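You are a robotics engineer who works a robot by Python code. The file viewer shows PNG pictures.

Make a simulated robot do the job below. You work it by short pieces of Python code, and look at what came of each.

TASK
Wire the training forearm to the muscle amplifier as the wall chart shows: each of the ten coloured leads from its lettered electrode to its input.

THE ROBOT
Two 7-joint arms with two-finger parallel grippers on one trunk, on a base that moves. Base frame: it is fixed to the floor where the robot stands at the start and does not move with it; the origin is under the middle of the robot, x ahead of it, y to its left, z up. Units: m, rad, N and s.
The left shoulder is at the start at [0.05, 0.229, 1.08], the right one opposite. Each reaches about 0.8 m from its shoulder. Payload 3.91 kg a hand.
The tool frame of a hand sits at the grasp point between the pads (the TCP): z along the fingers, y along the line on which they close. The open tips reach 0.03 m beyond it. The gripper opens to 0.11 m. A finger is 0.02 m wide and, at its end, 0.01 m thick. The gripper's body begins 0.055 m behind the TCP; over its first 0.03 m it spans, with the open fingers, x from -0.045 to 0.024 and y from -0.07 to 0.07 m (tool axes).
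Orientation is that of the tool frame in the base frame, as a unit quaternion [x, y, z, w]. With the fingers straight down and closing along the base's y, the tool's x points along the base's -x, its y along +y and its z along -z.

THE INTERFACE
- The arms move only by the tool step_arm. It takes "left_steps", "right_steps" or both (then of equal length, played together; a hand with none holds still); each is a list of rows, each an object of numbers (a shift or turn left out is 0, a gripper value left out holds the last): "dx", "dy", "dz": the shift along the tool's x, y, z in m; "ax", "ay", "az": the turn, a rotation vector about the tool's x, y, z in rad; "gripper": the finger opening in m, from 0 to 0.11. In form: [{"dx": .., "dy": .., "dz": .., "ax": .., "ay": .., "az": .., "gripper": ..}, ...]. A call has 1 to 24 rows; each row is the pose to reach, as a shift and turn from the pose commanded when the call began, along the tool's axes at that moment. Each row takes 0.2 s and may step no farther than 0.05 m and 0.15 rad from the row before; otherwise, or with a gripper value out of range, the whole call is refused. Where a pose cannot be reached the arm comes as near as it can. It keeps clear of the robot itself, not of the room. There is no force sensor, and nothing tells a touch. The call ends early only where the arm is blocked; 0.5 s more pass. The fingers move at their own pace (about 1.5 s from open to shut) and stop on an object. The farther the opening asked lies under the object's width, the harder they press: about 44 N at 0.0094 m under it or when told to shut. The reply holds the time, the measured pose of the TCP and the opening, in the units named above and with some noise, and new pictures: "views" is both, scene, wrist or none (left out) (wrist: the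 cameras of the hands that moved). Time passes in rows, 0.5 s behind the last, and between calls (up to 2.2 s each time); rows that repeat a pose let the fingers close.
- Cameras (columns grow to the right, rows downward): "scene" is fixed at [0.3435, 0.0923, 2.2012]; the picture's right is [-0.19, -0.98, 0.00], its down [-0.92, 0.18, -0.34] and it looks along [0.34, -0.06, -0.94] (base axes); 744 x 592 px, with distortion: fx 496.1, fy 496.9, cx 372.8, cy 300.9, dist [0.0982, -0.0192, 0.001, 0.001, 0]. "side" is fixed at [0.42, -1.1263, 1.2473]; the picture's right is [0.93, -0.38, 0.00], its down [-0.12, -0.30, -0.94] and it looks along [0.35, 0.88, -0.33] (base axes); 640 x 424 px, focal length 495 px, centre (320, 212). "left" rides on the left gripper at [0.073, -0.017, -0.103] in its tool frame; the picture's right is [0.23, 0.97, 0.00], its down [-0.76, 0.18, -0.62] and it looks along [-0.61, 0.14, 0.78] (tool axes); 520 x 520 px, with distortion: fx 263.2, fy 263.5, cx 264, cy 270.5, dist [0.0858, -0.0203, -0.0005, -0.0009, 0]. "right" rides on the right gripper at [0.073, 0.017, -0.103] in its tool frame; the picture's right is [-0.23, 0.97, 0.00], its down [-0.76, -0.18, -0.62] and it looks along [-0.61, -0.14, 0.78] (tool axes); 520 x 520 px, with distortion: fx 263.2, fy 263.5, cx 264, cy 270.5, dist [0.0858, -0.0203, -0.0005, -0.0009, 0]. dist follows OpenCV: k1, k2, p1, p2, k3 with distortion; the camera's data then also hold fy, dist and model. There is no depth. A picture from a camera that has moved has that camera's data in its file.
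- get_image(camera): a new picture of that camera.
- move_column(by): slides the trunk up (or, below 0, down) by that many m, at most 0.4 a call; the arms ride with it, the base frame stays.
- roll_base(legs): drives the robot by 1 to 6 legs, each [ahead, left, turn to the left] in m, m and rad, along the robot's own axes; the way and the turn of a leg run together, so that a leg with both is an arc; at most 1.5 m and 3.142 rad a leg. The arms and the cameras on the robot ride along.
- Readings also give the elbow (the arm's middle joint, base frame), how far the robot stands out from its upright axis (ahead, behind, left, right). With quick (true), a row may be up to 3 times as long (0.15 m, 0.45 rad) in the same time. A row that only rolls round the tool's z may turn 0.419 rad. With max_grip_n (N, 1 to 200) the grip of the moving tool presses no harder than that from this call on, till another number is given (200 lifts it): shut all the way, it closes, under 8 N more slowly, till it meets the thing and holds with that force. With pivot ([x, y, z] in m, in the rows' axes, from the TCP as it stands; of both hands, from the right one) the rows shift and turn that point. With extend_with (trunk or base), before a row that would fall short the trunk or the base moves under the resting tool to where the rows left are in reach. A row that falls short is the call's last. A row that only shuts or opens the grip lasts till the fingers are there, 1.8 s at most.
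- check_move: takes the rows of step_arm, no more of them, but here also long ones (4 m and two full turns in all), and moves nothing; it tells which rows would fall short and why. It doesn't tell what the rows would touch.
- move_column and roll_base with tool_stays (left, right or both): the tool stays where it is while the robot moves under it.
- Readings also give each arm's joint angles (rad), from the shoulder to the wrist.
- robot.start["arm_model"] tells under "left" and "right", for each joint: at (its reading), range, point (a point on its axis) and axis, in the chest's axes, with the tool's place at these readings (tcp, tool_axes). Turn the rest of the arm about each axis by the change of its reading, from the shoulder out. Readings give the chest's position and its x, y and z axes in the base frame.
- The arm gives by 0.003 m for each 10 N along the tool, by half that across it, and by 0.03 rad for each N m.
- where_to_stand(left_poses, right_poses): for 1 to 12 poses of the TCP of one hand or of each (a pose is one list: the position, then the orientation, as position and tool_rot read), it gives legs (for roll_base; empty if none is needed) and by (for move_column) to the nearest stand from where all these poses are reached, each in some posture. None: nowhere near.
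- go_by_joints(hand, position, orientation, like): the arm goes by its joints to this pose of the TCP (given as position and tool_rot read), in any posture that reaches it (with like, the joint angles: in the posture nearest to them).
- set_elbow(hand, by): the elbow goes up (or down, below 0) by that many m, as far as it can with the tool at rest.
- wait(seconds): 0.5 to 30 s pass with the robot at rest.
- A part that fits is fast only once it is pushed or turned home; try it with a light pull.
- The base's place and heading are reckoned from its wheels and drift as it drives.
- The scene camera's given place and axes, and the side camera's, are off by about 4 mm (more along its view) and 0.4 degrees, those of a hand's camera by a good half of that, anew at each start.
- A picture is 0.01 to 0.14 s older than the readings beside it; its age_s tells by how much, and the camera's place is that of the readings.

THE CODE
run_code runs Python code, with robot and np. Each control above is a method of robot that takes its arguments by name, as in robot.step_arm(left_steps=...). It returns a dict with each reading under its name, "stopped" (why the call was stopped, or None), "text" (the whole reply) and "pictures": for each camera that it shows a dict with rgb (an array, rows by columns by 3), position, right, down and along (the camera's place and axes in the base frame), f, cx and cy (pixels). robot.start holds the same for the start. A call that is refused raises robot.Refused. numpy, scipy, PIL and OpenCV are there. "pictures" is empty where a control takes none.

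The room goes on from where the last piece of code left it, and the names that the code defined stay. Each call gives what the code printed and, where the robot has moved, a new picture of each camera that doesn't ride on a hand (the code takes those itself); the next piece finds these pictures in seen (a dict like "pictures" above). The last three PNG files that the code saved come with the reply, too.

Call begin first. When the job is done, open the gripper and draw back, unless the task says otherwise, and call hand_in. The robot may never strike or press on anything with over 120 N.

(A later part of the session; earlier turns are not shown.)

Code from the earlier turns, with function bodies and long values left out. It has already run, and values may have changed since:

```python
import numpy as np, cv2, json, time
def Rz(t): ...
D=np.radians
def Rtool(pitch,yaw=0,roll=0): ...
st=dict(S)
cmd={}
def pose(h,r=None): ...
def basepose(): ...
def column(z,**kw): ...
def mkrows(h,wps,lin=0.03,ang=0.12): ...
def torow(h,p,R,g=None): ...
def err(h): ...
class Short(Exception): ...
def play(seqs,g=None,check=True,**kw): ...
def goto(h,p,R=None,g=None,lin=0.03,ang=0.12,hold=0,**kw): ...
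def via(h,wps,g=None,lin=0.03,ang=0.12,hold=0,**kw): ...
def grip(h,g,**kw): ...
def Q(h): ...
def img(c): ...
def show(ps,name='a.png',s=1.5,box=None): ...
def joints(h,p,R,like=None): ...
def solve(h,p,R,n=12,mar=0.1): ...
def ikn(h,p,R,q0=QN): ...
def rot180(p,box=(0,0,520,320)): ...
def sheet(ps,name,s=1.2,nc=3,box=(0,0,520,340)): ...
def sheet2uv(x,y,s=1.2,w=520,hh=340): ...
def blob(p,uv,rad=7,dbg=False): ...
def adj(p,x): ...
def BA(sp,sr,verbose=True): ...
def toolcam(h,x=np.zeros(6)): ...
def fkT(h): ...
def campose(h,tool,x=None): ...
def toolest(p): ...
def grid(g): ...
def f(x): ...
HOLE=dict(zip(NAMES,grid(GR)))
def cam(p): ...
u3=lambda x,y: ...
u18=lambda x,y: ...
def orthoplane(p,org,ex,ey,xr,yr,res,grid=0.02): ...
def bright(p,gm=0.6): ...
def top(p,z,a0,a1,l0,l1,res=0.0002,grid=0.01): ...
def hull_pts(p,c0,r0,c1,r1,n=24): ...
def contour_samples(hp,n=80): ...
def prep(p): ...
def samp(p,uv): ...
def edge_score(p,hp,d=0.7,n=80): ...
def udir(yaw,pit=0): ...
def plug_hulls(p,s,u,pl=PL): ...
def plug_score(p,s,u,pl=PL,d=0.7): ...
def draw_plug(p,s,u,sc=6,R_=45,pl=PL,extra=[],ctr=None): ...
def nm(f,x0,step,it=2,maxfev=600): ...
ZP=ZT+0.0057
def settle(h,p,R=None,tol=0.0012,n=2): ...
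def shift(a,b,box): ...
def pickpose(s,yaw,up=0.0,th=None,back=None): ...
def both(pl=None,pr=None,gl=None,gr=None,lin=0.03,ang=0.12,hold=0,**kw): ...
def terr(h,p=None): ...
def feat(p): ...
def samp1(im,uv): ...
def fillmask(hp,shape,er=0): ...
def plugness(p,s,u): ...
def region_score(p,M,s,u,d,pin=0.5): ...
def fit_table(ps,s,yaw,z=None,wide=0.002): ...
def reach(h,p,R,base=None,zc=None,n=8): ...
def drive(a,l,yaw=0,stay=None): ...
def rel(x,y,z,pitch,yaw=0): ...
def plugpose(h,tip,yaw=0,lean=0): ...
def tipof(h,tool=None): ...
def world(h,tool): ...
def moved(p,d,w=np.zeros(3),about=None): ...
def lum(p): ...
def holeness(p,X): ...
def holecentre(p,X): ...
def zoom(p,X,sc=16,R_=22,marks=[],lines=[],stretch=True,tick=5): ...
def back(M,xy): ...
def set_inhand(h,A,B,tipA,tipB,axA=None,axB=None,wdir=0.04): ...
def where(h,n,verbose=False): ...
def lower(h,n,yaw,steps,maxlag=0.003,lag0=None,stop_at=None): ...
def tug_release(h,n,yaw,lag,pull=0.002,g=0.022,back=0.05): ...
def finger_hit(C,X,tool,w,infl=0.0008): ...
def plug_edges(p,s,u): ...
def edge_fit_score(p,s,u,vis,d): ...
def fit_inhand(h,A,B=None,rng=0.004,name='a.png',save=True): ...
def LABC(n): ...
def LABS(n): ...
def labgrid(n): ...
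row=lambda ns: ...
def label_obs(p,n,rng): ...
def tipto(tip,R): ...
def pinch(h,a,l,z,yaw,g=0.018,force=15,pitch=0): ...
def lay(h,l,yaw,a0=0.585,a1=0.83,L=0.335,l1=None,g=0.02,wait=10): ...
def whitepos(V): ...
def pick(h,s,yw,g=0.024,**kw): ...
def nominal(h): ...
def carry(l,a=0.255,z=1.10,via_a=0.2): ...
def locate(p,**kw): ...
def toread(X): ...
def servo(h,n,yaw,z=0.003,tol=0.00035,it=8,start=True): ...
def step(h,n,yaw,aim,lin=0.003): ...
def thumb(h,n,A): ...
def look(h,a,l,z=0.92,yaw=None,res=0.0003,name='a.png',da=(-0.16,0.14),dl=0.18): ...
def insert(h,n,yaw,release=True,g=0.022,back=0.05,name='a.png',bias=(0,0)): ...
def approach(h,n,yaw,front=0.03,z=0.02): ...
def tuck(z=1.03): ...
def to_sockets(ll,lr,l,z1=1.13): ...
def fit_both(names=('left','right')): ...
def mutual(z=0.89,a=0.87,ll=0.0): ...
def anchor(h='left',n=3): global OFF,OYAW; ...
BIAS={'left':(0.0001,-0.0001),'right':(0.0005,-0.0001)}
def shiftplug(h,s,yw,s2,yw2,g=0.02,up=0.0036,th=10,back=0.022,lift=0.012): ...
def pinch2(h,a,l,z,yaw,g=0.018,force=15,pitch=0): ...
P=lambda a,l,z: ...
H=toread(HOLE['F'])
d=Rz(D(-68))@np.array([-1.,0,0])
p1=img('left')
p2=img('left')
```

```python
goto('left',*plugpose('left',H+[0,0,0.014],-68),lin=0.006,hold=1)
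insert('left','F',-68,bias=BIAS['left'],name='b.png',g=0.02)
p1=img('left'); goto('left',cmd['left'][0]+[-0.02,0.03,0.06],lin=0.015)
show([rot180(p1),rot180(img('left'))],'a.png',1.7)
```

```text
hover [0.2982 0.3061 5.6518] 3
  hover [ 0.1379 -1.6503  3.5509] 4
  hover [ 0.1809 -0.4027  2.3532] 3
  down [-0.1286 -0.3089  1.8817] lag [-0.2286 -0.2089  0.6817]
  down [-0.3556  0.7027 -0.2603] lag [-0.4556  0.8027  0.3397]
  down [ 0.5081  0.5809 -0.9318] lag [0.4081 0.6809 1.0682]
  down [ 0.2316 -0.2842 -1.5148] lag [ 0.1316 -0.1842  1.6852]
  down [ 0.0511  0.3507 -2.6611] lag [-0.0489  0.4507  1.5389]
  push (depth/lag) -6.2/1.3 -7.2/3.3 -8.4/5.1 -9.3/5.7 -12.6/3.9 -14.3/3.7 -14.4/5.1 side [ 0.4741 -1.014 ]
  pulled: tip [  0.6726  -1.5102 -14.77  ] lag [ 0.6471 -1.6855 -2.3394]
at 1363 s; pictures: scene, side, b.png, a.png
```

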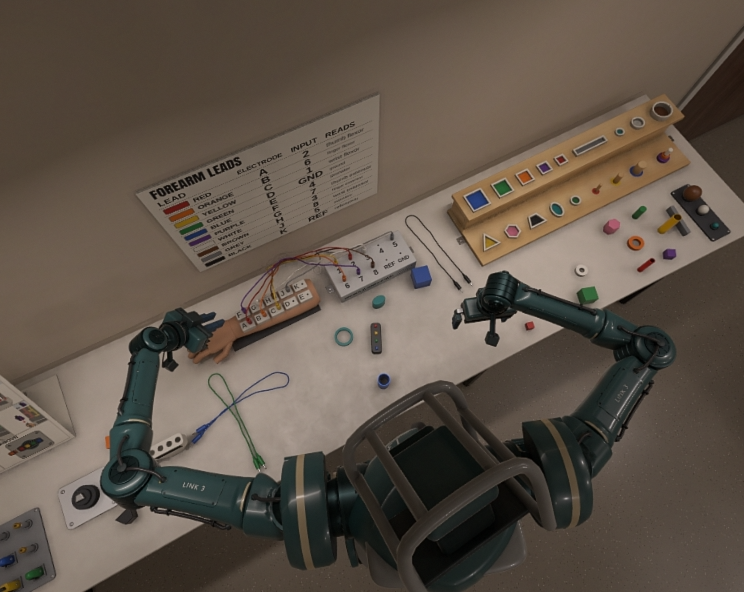

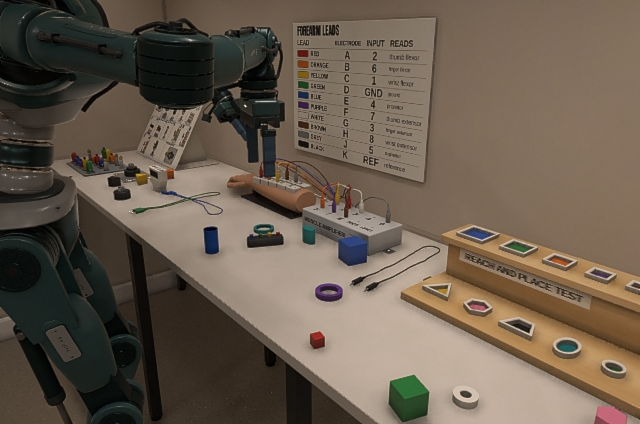

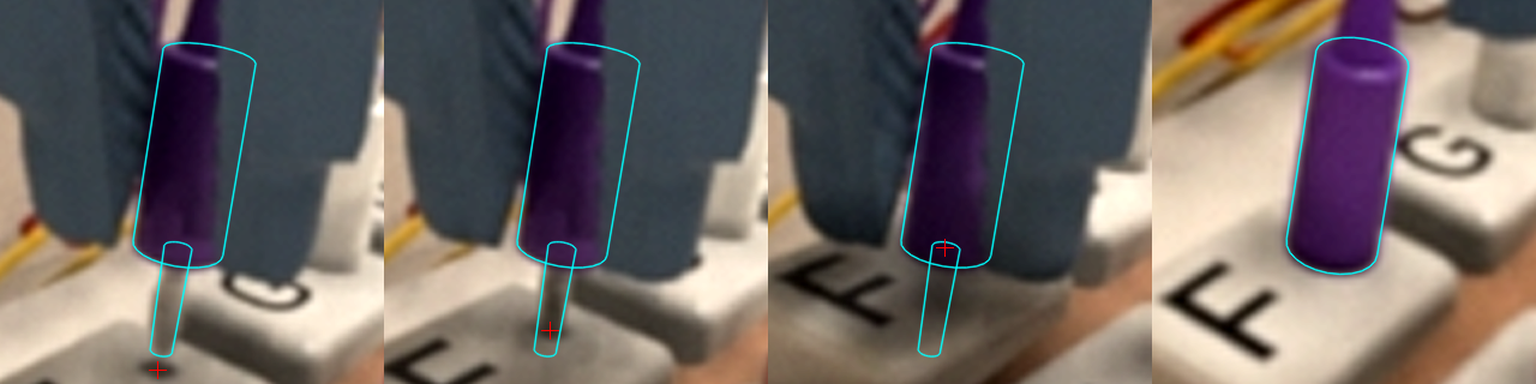

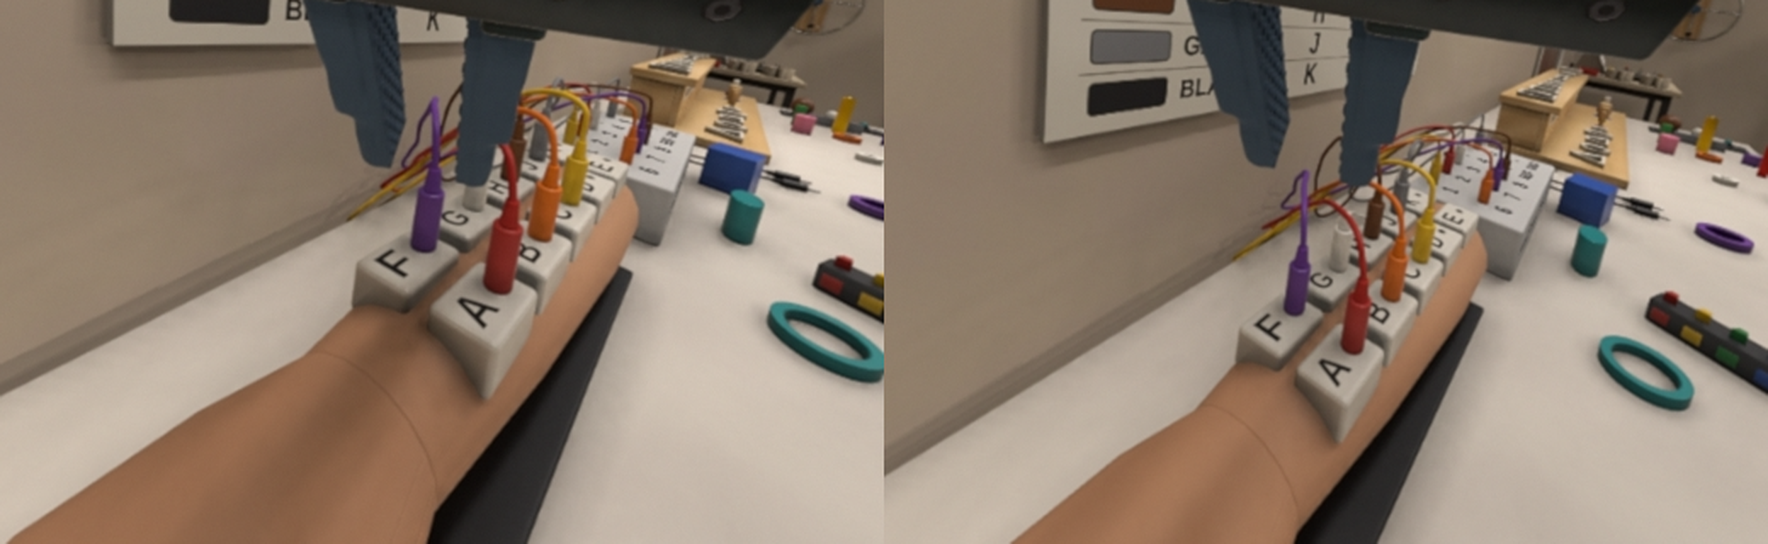

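```python
goto('left',*rel(0.45,0.30,1.05,0,-20),g=0.11); tuck(); drive(0.254,-0.0886,0); drive(0.24,-0.30,0)
V=look('right',0.74,-0.50,z=0.97,da=(-0.2,0.16),dl=0.19); show([rot180(V)],'b.png',1.7)
```

```text
base [ 0.2593 -0.0868  0.0033] 1.2571
base [ 0.2373 -0.31    0.0023] 1.2564
at 1373 s; pictures: scene, side, a.png, b.png
```

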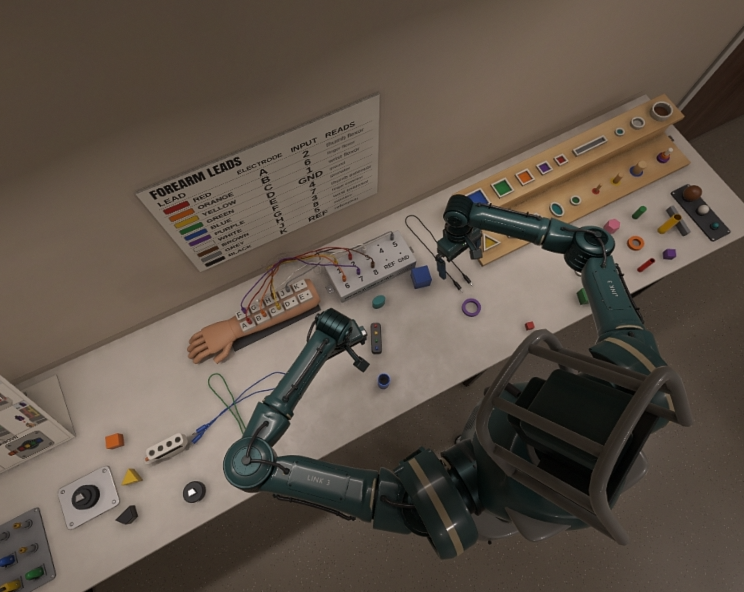

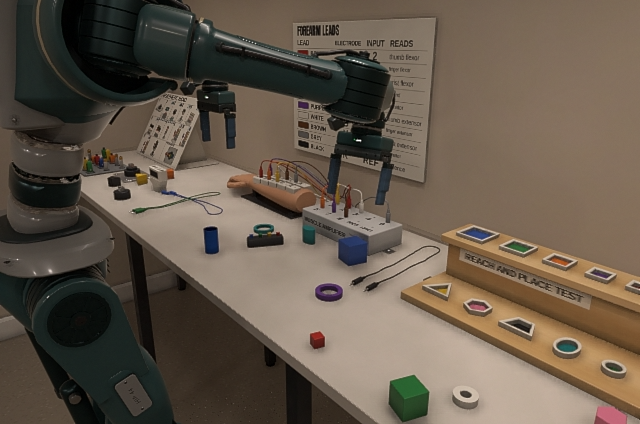

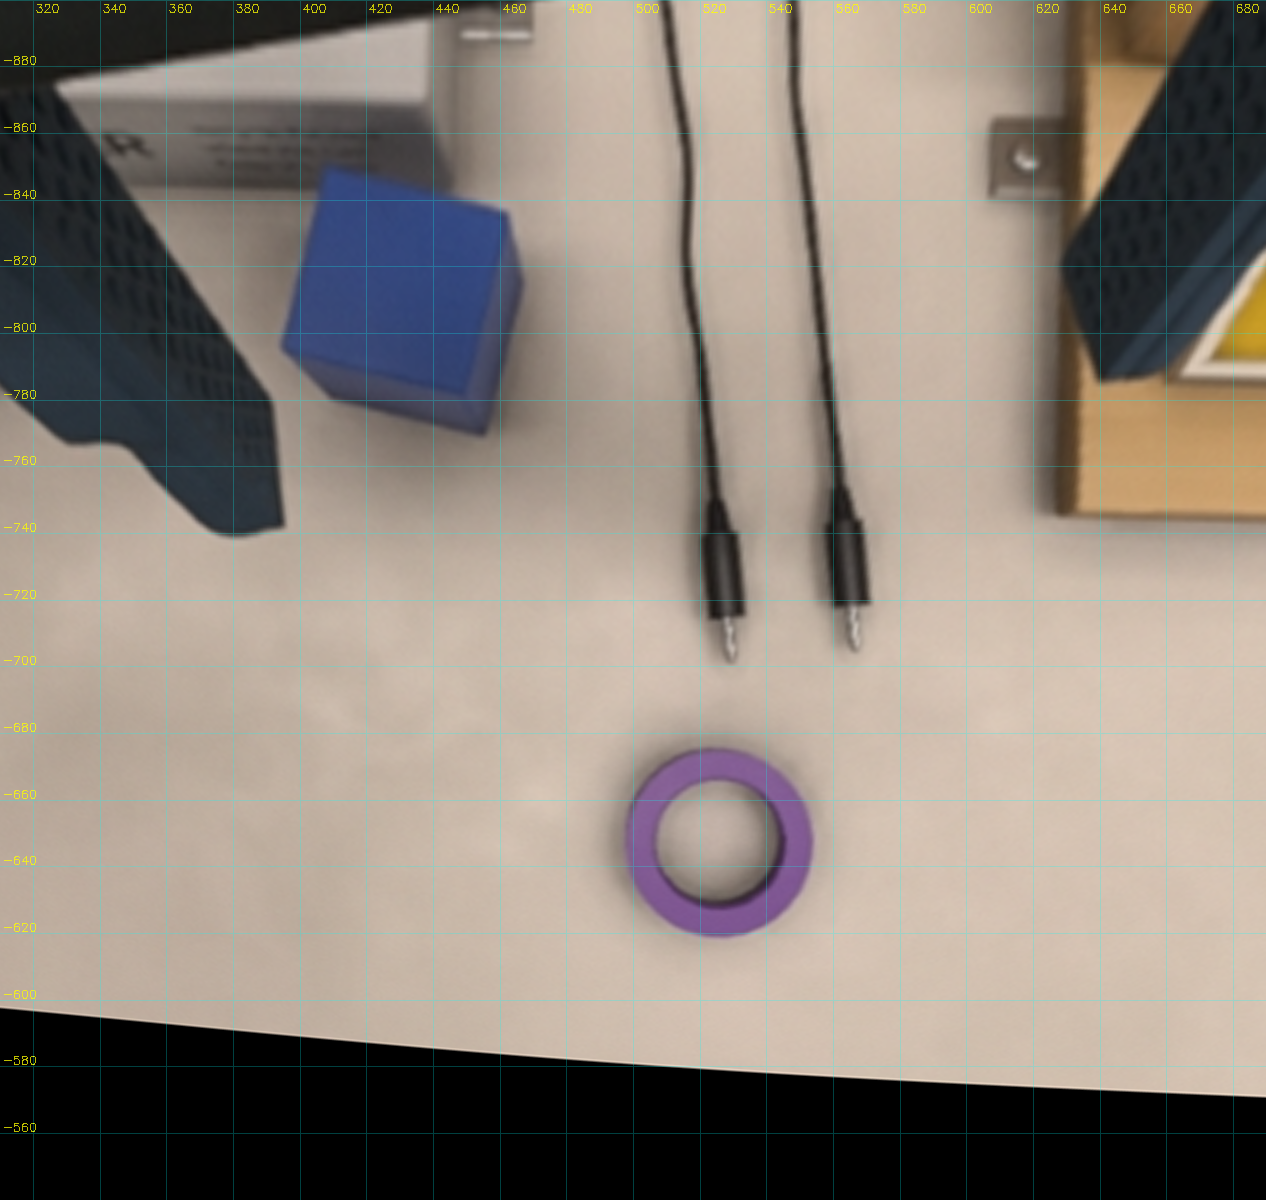

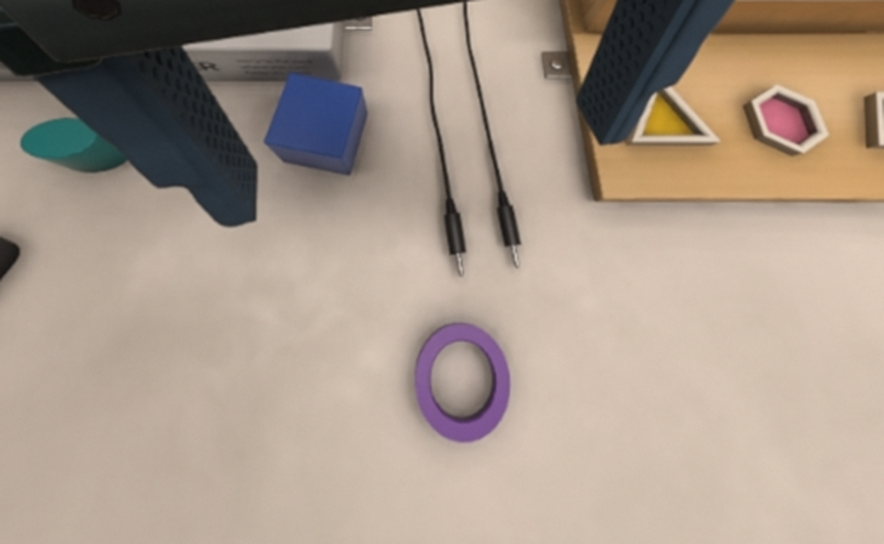

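```python
def shiftplug(h,s,yw,s2,yw2,g=0.02,up=0.0036,th=10,back=0.022,lift=0.012,way=(),lin=0.012):
    grip(h,g)
    goto(h,*pickpose(s,yw,0.065,th=th,back=back),g=g,lin=0.02)
    goto(h,*pickpose(s,yw,0.03,th=th,back=back),g=g,lin=0.015,hold=1)
    v=cam(img(h)); s1,y1,sc=fit_table([v],s,yw); print('fit',s1,np.degrees(y1),sc)
    if np.linalg.norm(s1[:2]-np.array(s[:2]))<0.006 and sc>0.5: s=s1[:2]-(v['tool'][0]-cmd[h][0])[:2]
    else: show([draw_plug(v,s1,udir(y1),4),],'b.png',1); raise Short('fit unsure')
    goto(h,*pickpose(s,yw,up,th=th,back=back),lin=0.008,hold=1); A1=img(h)
    grip(h,0.0,max_grip_n=20); w=st[h+'_width']; print('w',w)
    if w>0.008:
        goto(h,*pickpose(s,yw,lift,th=th,back=back),lin=0.01)
        via(h,[pickpose(q[:2],q[2],lift,th=th,back=back) for q in list(way)+[(s2[0],s2[1],yw2)]],lin=lin,ang=0.1)
        goto(h,*pickpose(s2,yw2,up-0.0008,th=th,back=back),lin=0.008,hold=2)
    grip(h,g)
    goto(h,cmd[h][0]+[0,0,0.05],lin=0.02); return A1
A1=shiftplug('right',(0.715,-0.528),D(186),(0.545,-0.415),D(178),lift=0.017,way=[(0.69,-0.475,D(175)),(0.62,-0.44,D(170))],lin=0.009)
V=look('right',0.72,-0.49,z=0.99,da=(-0.22,0.16),dl=0.17)
```

```text
fit [ 0.7146 -0.5292  0.7695] 186.91420807553234 1.3422460556030273
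w 0.0103
at 1391 s; pictures: scene, side, a.png
```

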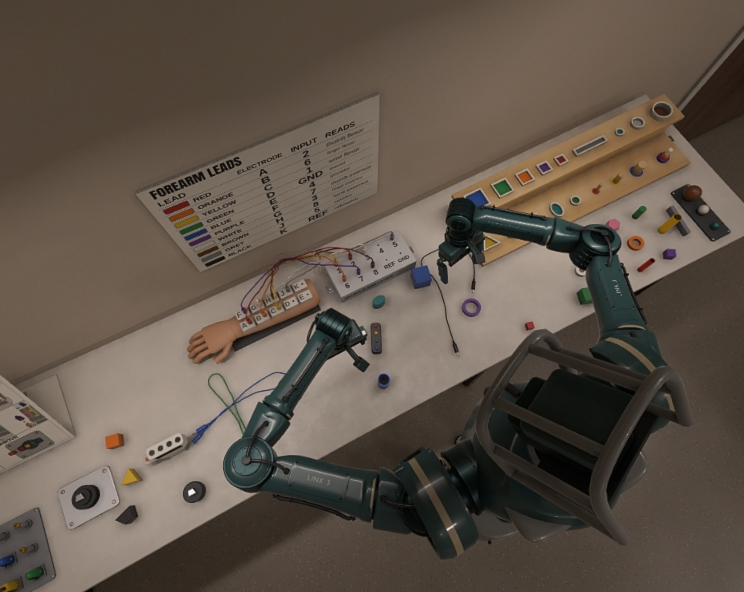

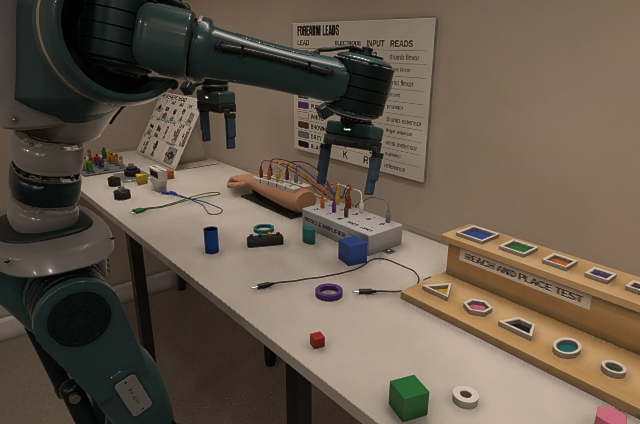

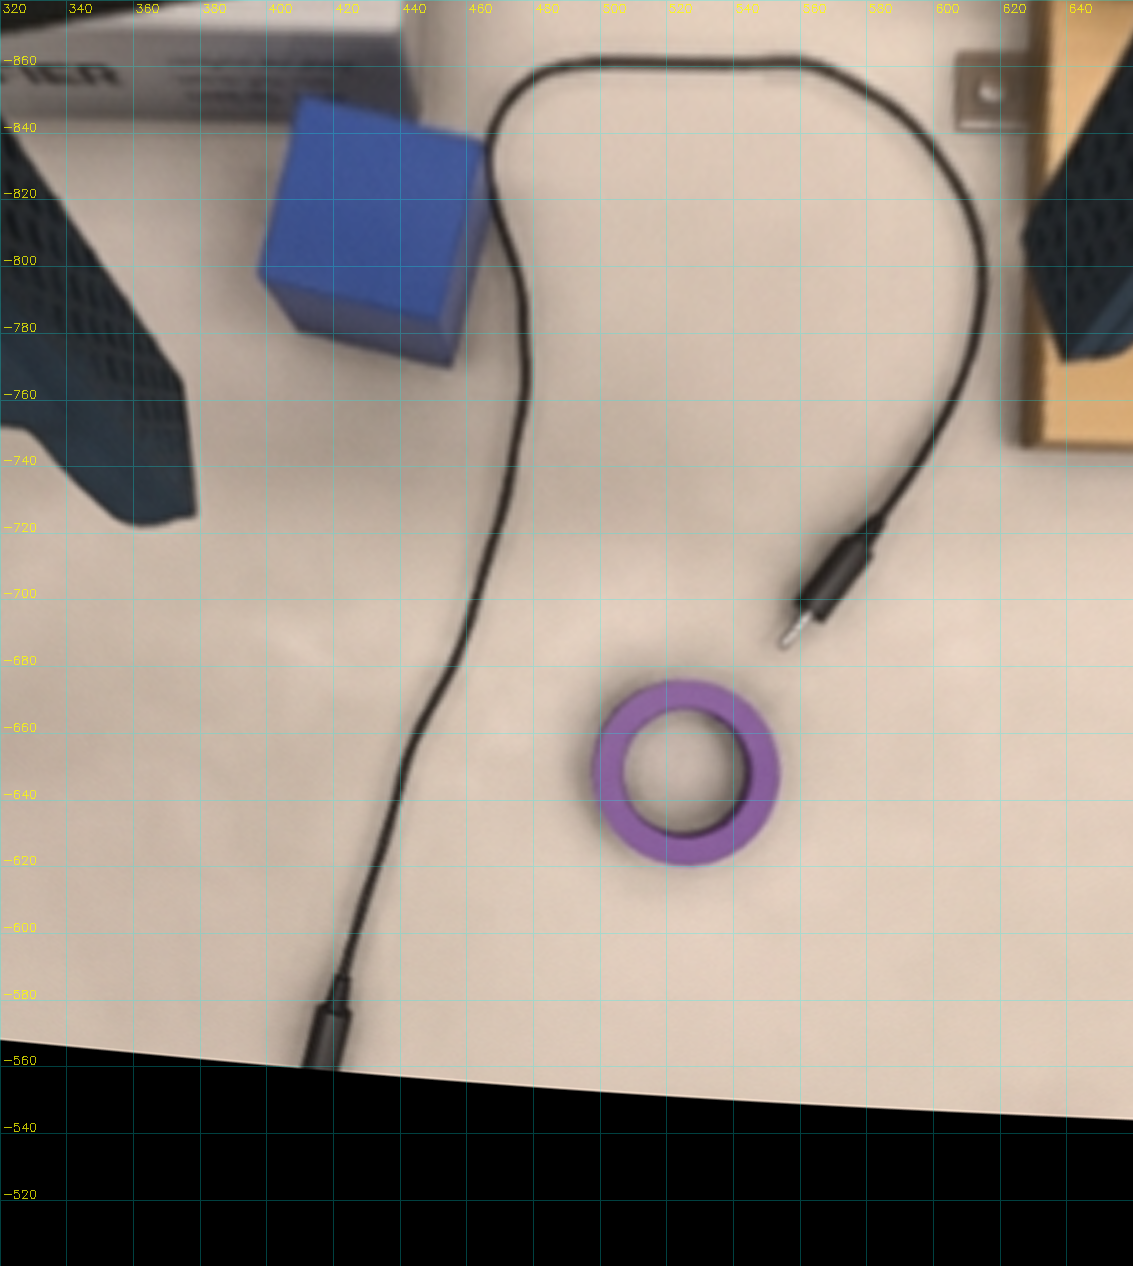

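```python
A1=shiftplug('right',(0.696,-0.563),D(142),(0.545,-0.577),D(180),lift=0.017,way=[(0.67,-0.58,D(170))],lin=0.009)
goto('right',(0.60,-0.60,0.95),Rtool(0,0),g=0.11); tuck(); drive(0.2,-0.31,0); drive(0.2,-0.47,0)
goto('right',(0.60,-0.78,1.0),Rtool(0,0))
V=look('left',0.64,-0.47,z=0.95,da=(-0.18,0.14),dl=0.2)
```

```text
fit [ 0.6955 -0.5636  0.7695] 142.61205447585237 1.1508971452713013
w 0.0103
base [ 0.1978 -0.3104  0.0043] 1.2584
base [ 0.1998 -0.4731  0.0043] 1.2588
at 1417 s; pictures: scene, side, a.png
```

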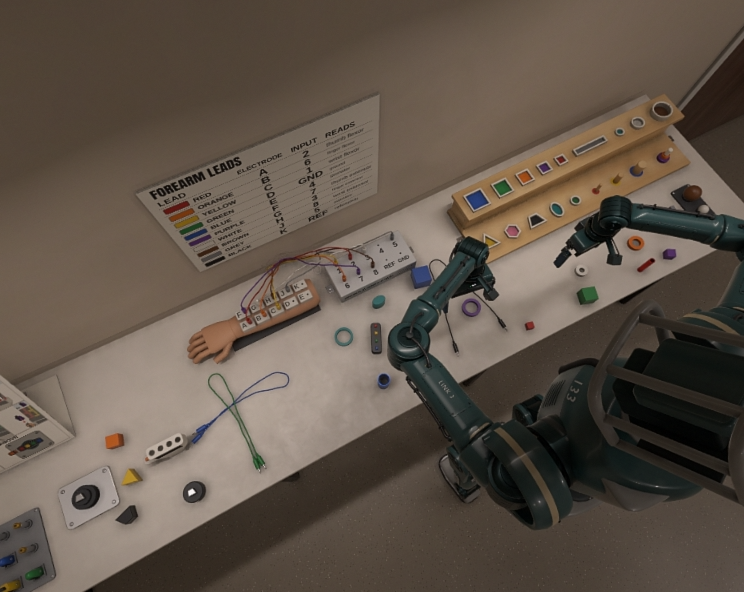

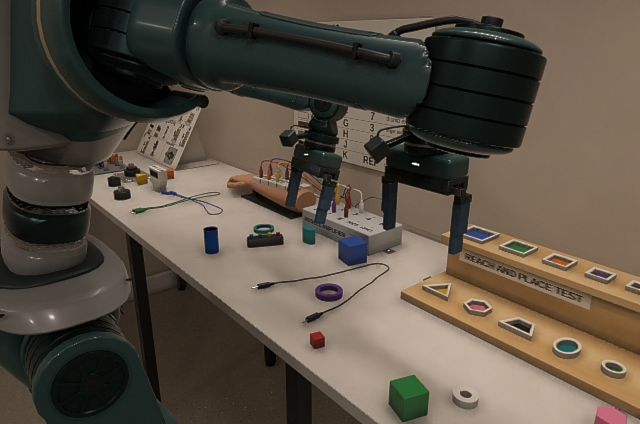

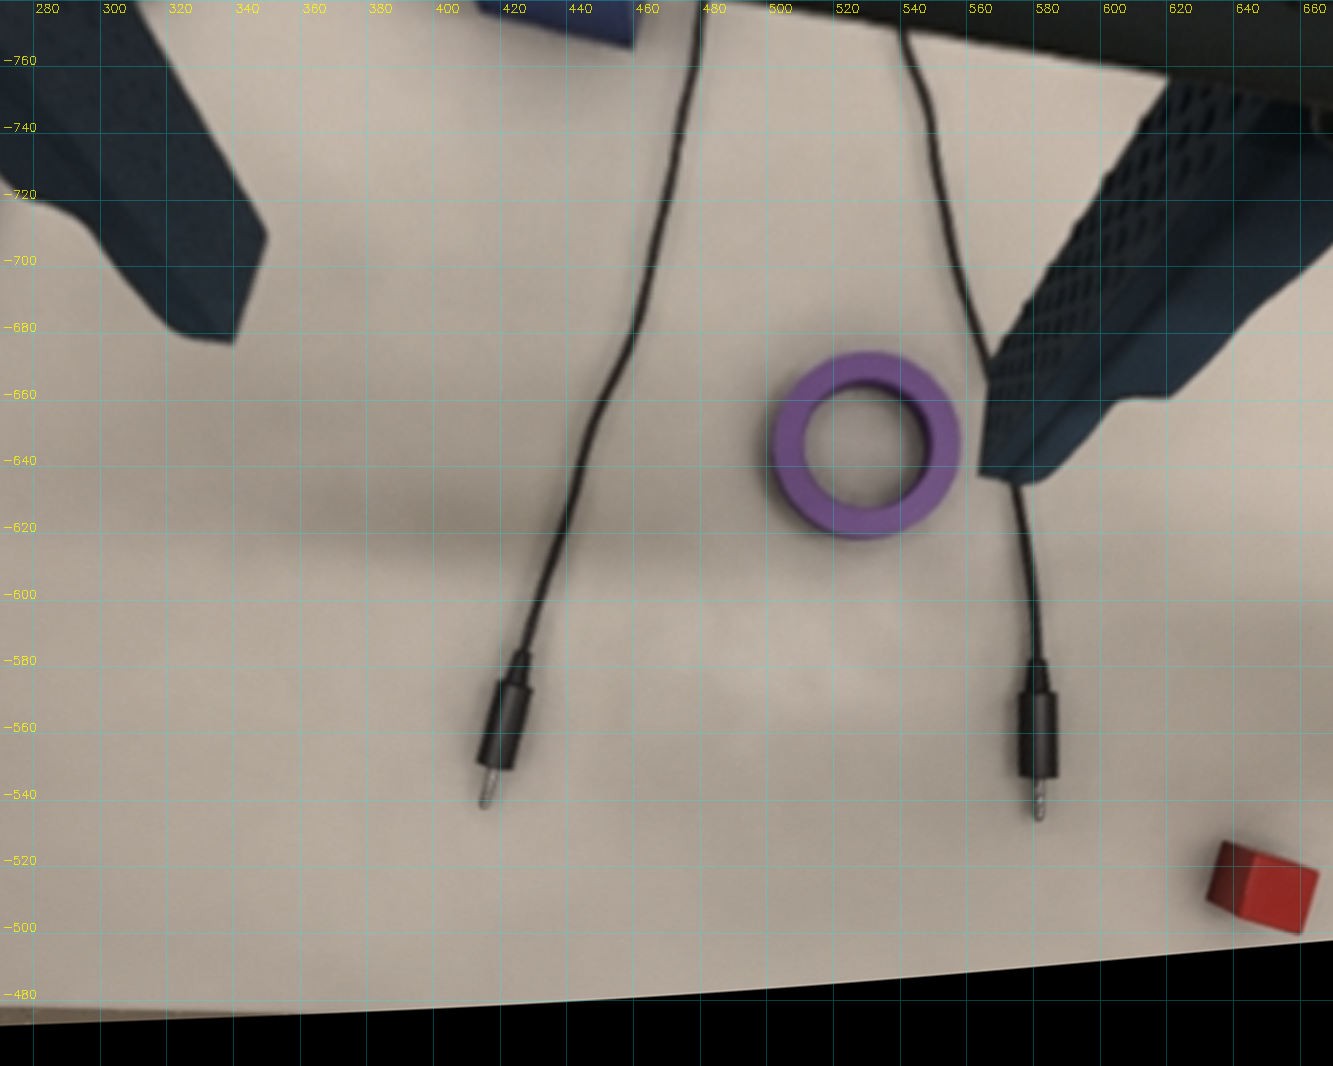

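```python
print(reach('left',*pickpose((0.55,-0.418),D(166),0)), reach('right',*pickpose((0.5465,-0.5815),D(181),0)))
pick('left',(0.55,-0.418),D(166),name='b.png')
via('left',[((0.62,-0.41,0.87),Rtool(-35,-10)),((0.69,-0.375,0.925),Rtool(-10,-10))],lin=0.015)
goto('right',(0.58,-0.60,0.87),Rtool(-25,10),g=0.11,hold=2); V=cam(img('right'))
show([top(V,ZP,0.48,0.70,-0.70,-0.46,res=0.0003,grid=0.02)],'a.png',1)
```

```text
None [ 1.03  0.05 -1.92  0.55  2.02 -1.69  0.46]
fit1 [ 0.5513 -0.418   0.7695] 167.57843456359615 1.2411556243896484
left hand would fall short: row 2, 3 (row 2: joint 4 at its end (1 is at the shoulder); short by 0.007 m and 0.0 rad; the last pose is in reach with the trunk moved by -0.1 m; with extend_with the robot looks for a place from which the rows are in reach)
Traceback (most recent call last):
  File "code67", line 4, in pick
    grip(h,g); return _pick(h,s,yw,g=g,**kw)
                      ~~~~~^^^^^^^^^^^^^^^^^
  File "code41", line 6, in pick
    goto(h,*pickpose(s1,y1,0.016,th,back),g=g,lin=0.01,hold=1)
    ~~~~^^^^^^^^^^^^^^^^^^^^^^^^^^^^^^^^^^^^^^^^^^^^^^^^^^^^^^
  File "code8", line 39, in goto
    return play({h:s},{h:g},**kw)
  File "code8", line 30, in play
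    if 'every row is in reach' not in c['text']: print(c['text']); raise Short(c['text'])
                                                                   ^^^^^^^^^^^^^^^^^^^^^^
Short: left hand would fall short: row 2, 3 (row 2: joint 4 at its end (1 is at the shoulder); short by 0.007 m and 0.0 rad; the last pose is in reach with the trunk moved by -0.1 m; with extend_with the robot looks for a place from which the rows are in reach)
at 1420 s; pictures: scene, side
```

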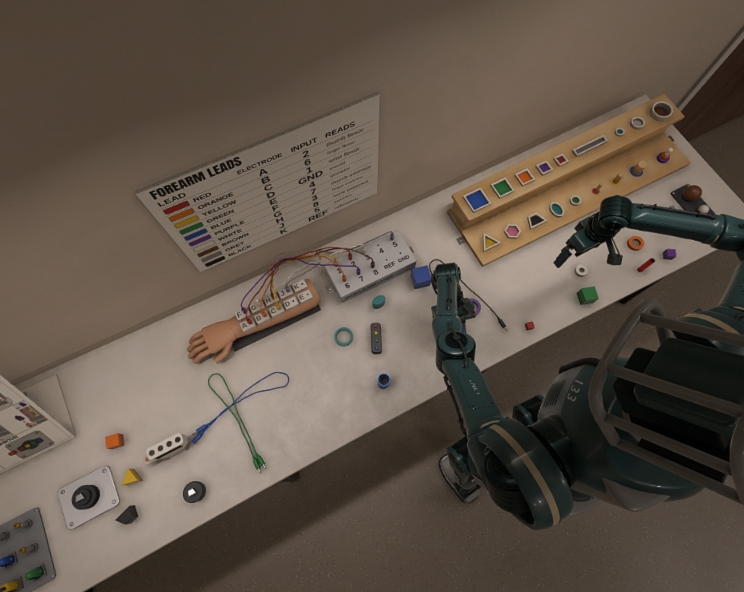

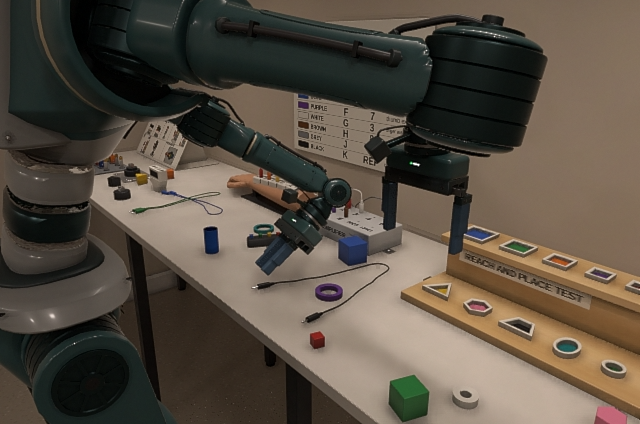

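```python
b=basepose()
for zc in(1.24,1.22,1.20,1.18):
    print(zc,reach('left',*pickpose((0.55,-0.418),D(167),0),base=(b[0],b[1],0),zc=zc,n=4), reach('right',*pickpose((0.5465,-0.5815),D(181),0),base=(b[0],b[1],0),zc=zc,n=4))
print([j['range'] for j in robot.start['arm_model']['left']['joints']] if 'joints' in robot.start['arm_model']['left'] else robot.start['arm_model']['left'].keys())
column(1.21,tool_stays='both'); print(st['chest position'],pose('left')[0],Q('left'))
```

```text
1.24 None [ 1.08  0.1  -1.92  0.67  2.03 -1.69  0.52]
1.22 [ 1.08 -0.15 -1.95  0.47  1.97 -1.81  0.41] [ 1.12  0.15 -1.91  0.79  2.04 -1.69  0.58]
1.2 [ 1.14 -0.08 -1.94  0.63  1.99 -1.8   0.49] [ 1.16  0.19 -1.9   0.89  2.05 -1.69  0.64]
1.18 [ 1.18 -0.03 -1.92  0.74  2.01 -1.81  0.55] [ 1.2   0.23 -1.89  0.97  2.07 -1.7   0.68]
dict_keys(['at', 'range', 'point', 'axis', 'slides', 'tcp', 'tool_axes'])
[0.3282, -0.3962, 1.2099] [ 0.5788 -0.4242  0.8247] [ 1.134 -0.019 -1.756  0.756  1.855 -1.876  0.574]
at 1422 s; pictures: scene, side
```

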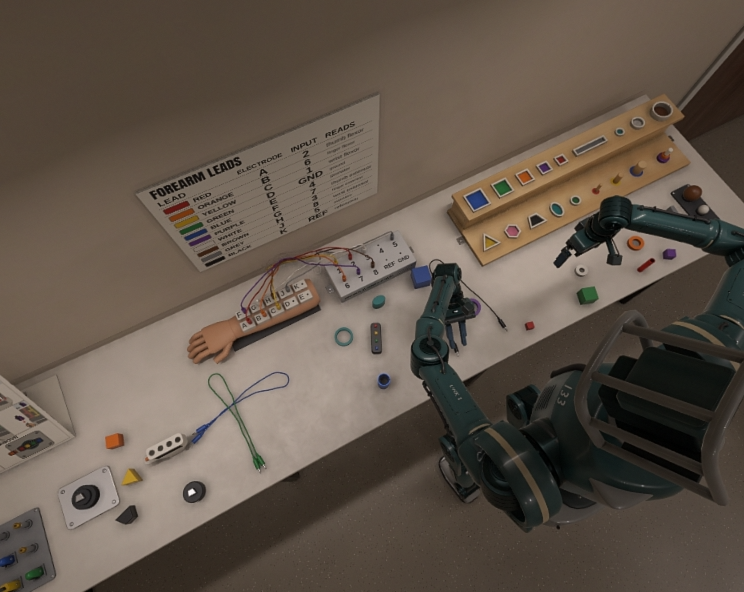

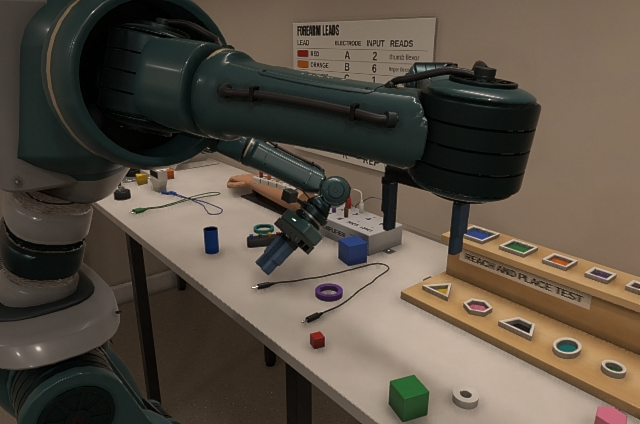

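```python
print(robot.start['arm_model']['left']['range'])
pick('left',(0.551,-0.418),D(167),name='b.png')
via('left',[((0.62,-0.41,0.87),Rtool(-35,-10)),((0.69,-0.375,0.925),Rtool(-10,-10))],lin=0.015)
goto('right',(0.58,-0.60,0.87),Rtool(-25,10),g=0.11,hold=2); V=cam(img('right'))
show([top(V,ZP,0.48,0.70,-0.70,-0.46,res=0.0003,grid=0.02)],'a.png',1)
```

```text
[[-1.15192, 2.96706], [-0.40143, 2.56563], [-2.56563, 2.56563], [0.03491, 2.51327], [-2.86234, 2.86234], [-2.00713, 2.00713], [-3.00197, 3.00197]]
fit1 [ 0.5519 -0.4191  0.7695] 161.12268869142787 0.9198336601257324
fit2 [ 0.5515 -0.4183  0.7695] 166.44004253604734 1.2084182500839233 e [ 0.0014 -0.0006 -0.0004]
  up -0.0018 err [ 1.5622 -0.5702  1.5726] [ 2.5023 -1.1108]
width 0.0108 0.0107 in hand (array([0.0047, 0.    , 0.0356]), array([ 0.6428, -0.    ,  0.766 ]))
at 1432 s; pictures: scene, side, b.png, a.png
```

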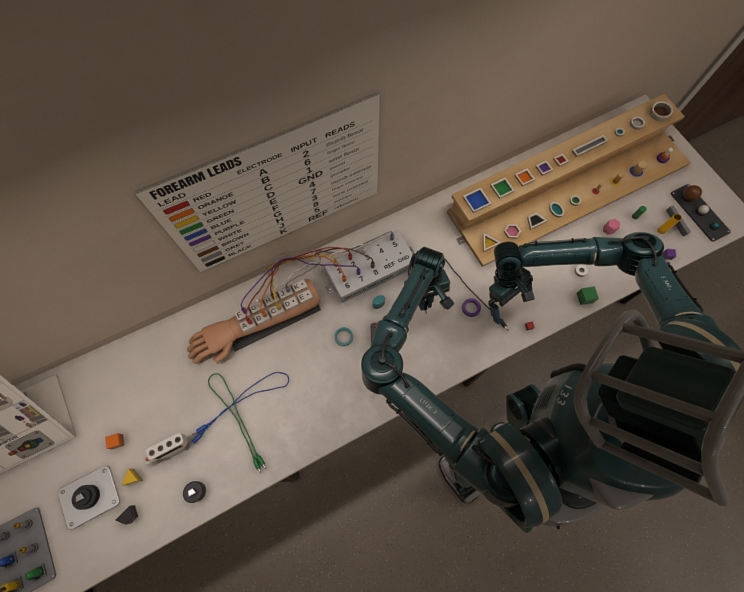

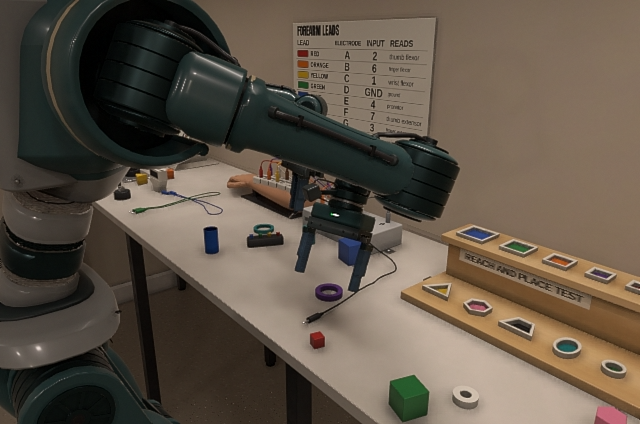

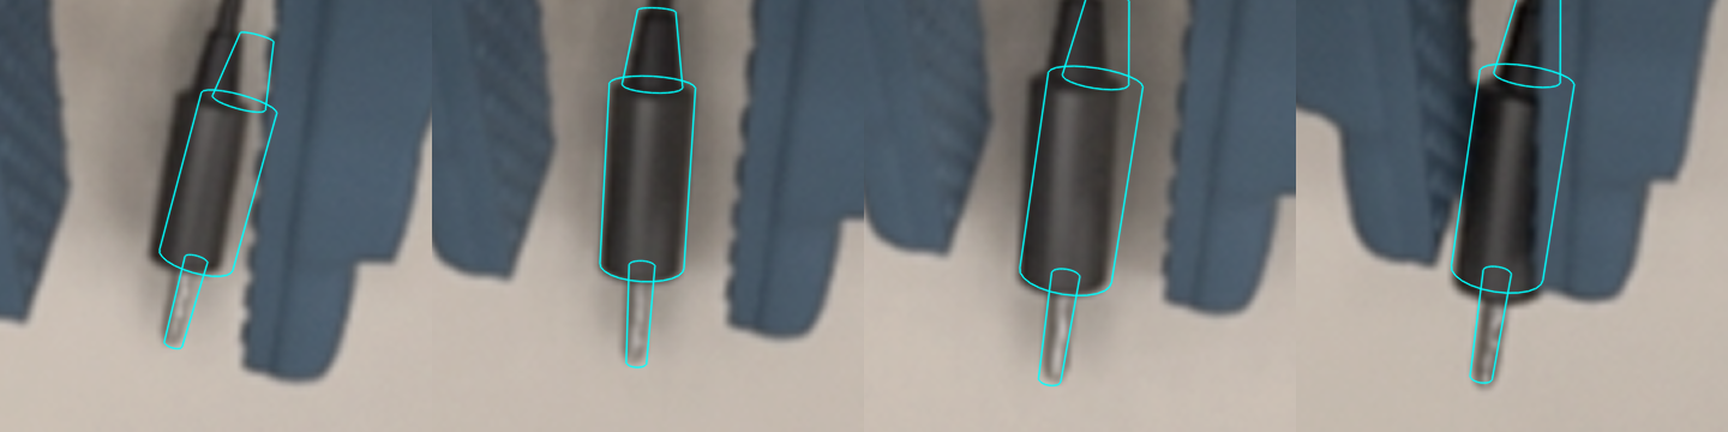

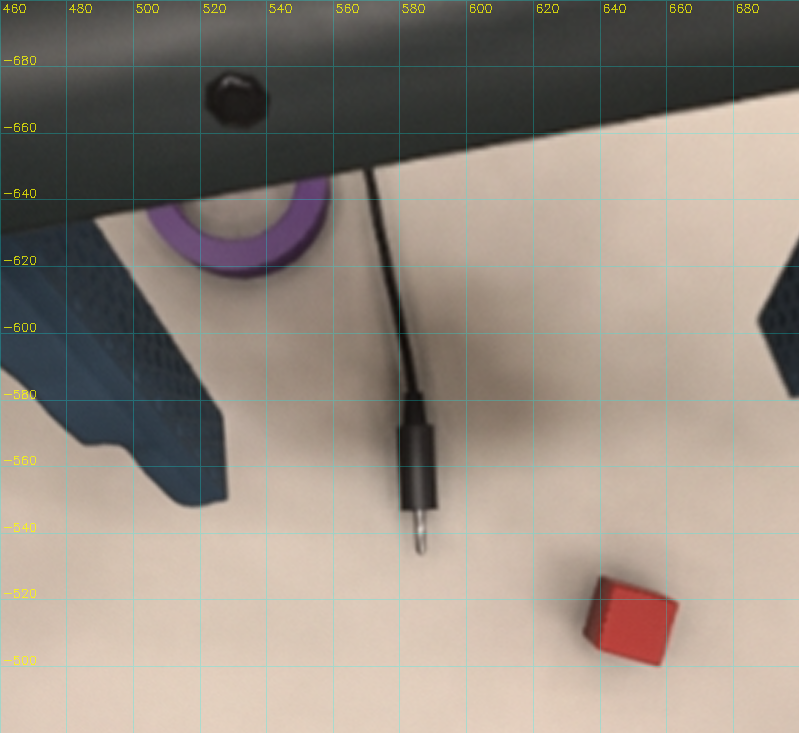

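```python
pick('right',(0.547,-0.586),D(183),back=0.015,name='b.png')
goto('right',(0.64,-0.595,0.93),Rtool(-15,5),lin=0.015)
both(((0.72,-0.36,1.08),Rtool(20,0)),((0.70,-0.62,1.08),Rtool(20,0)),lin=0.015)
print(st['left_width'],st['right_width'])
```

```text
fit1 [ 0.548  -0.5844  0.7695] 182.42683797416208 1.1049926280975342
fit2 [ 0.5481 -0.5848  0.7695] 183.4483886758136 0.966438889503479 e [ 0.0027 -0.0006 -0.0005]
  up -0.002 err [ 0.287   0.5814 -0.1079] [-0.2965 -0.099 ]
width 0.0103 0.0103 in hand (array([0.004 , 0.    , 0.0348]), array([0.6428, 0.    , 0.766 ]))
0.0107 0.0103
at 1448 s; pictures: scene, side, b.png
```

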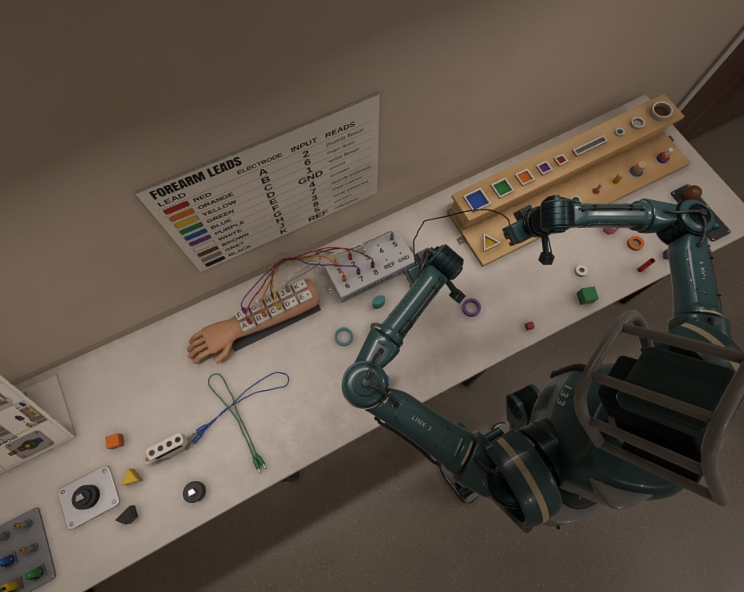

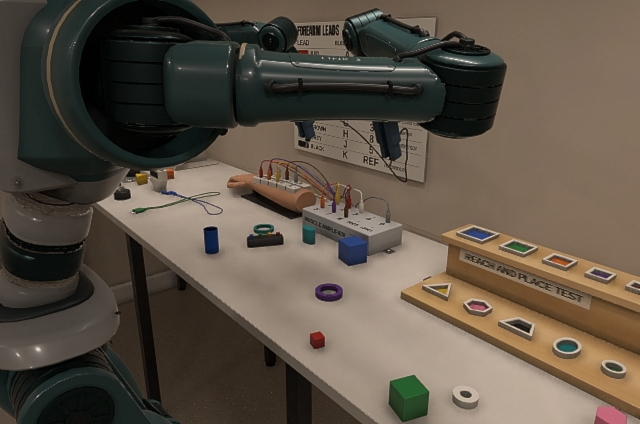

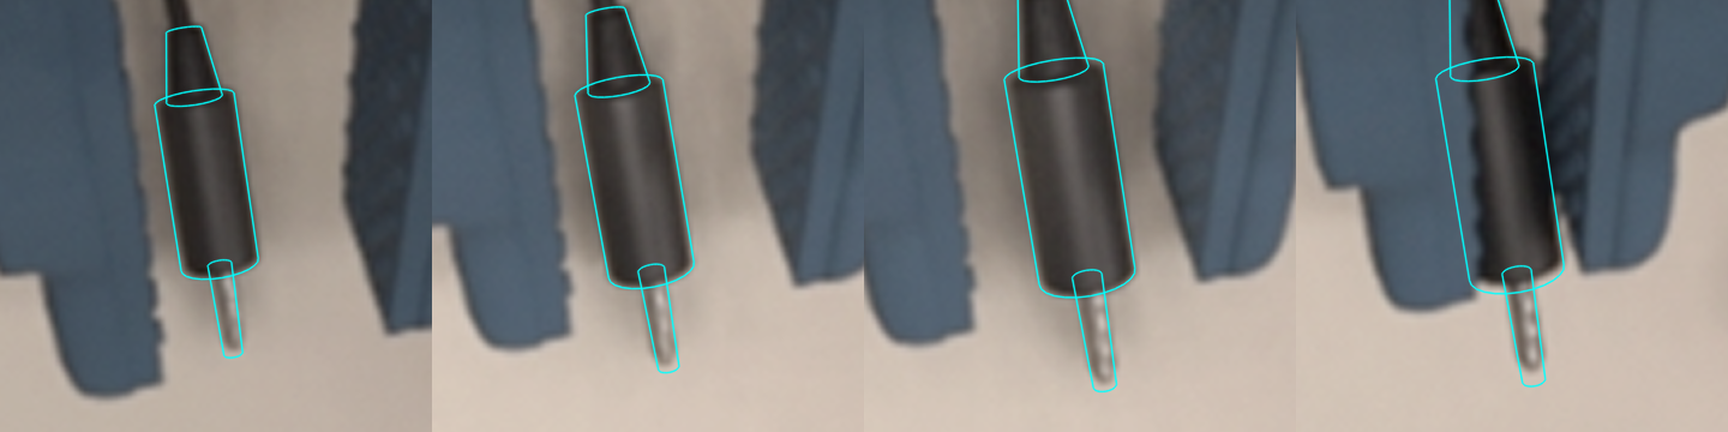

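```python
column(1.24)
to_sockets(-0.05,-0.33,l=-0.17)
V=mutual(ll=-0.04,a=0.858)
```

```text
base [ 0.201  -0.1636  0.0093] 1.2398
base [ 0.2538 -0.1658  0.0063] 1.2398
OFF [ 0.0019 -0.0169  0.    ] 0.031073886781503367
  locate left LC LD LE LH LJ LK L1 L6 L7 D E K res 0.25 corr [-0.1  0.   0.2 -2.3  0.5 -0.4]
  locate right LE L6 L7 D E res 0.14 corr [ 0.5 -0.4  0.2  1.3 -1.7  1.5]
  in hand [ 4.7907  0.1752 38.5424] angle 40.5 0.4 tip change [0.2285 0.2682 0.874 ] score 523
   left finger clearance 4.3, grip depth 4.7
  in hand [ 1.8585 -0.2576 36.917 ] angle 40.5 -0.1 tip change [-2.0631 -0.2712  0.0169] score 487
   right finger clearance 1.1, grip depth 3.6
at 1466 s; pictures: scene, side, b.png, a.png
```

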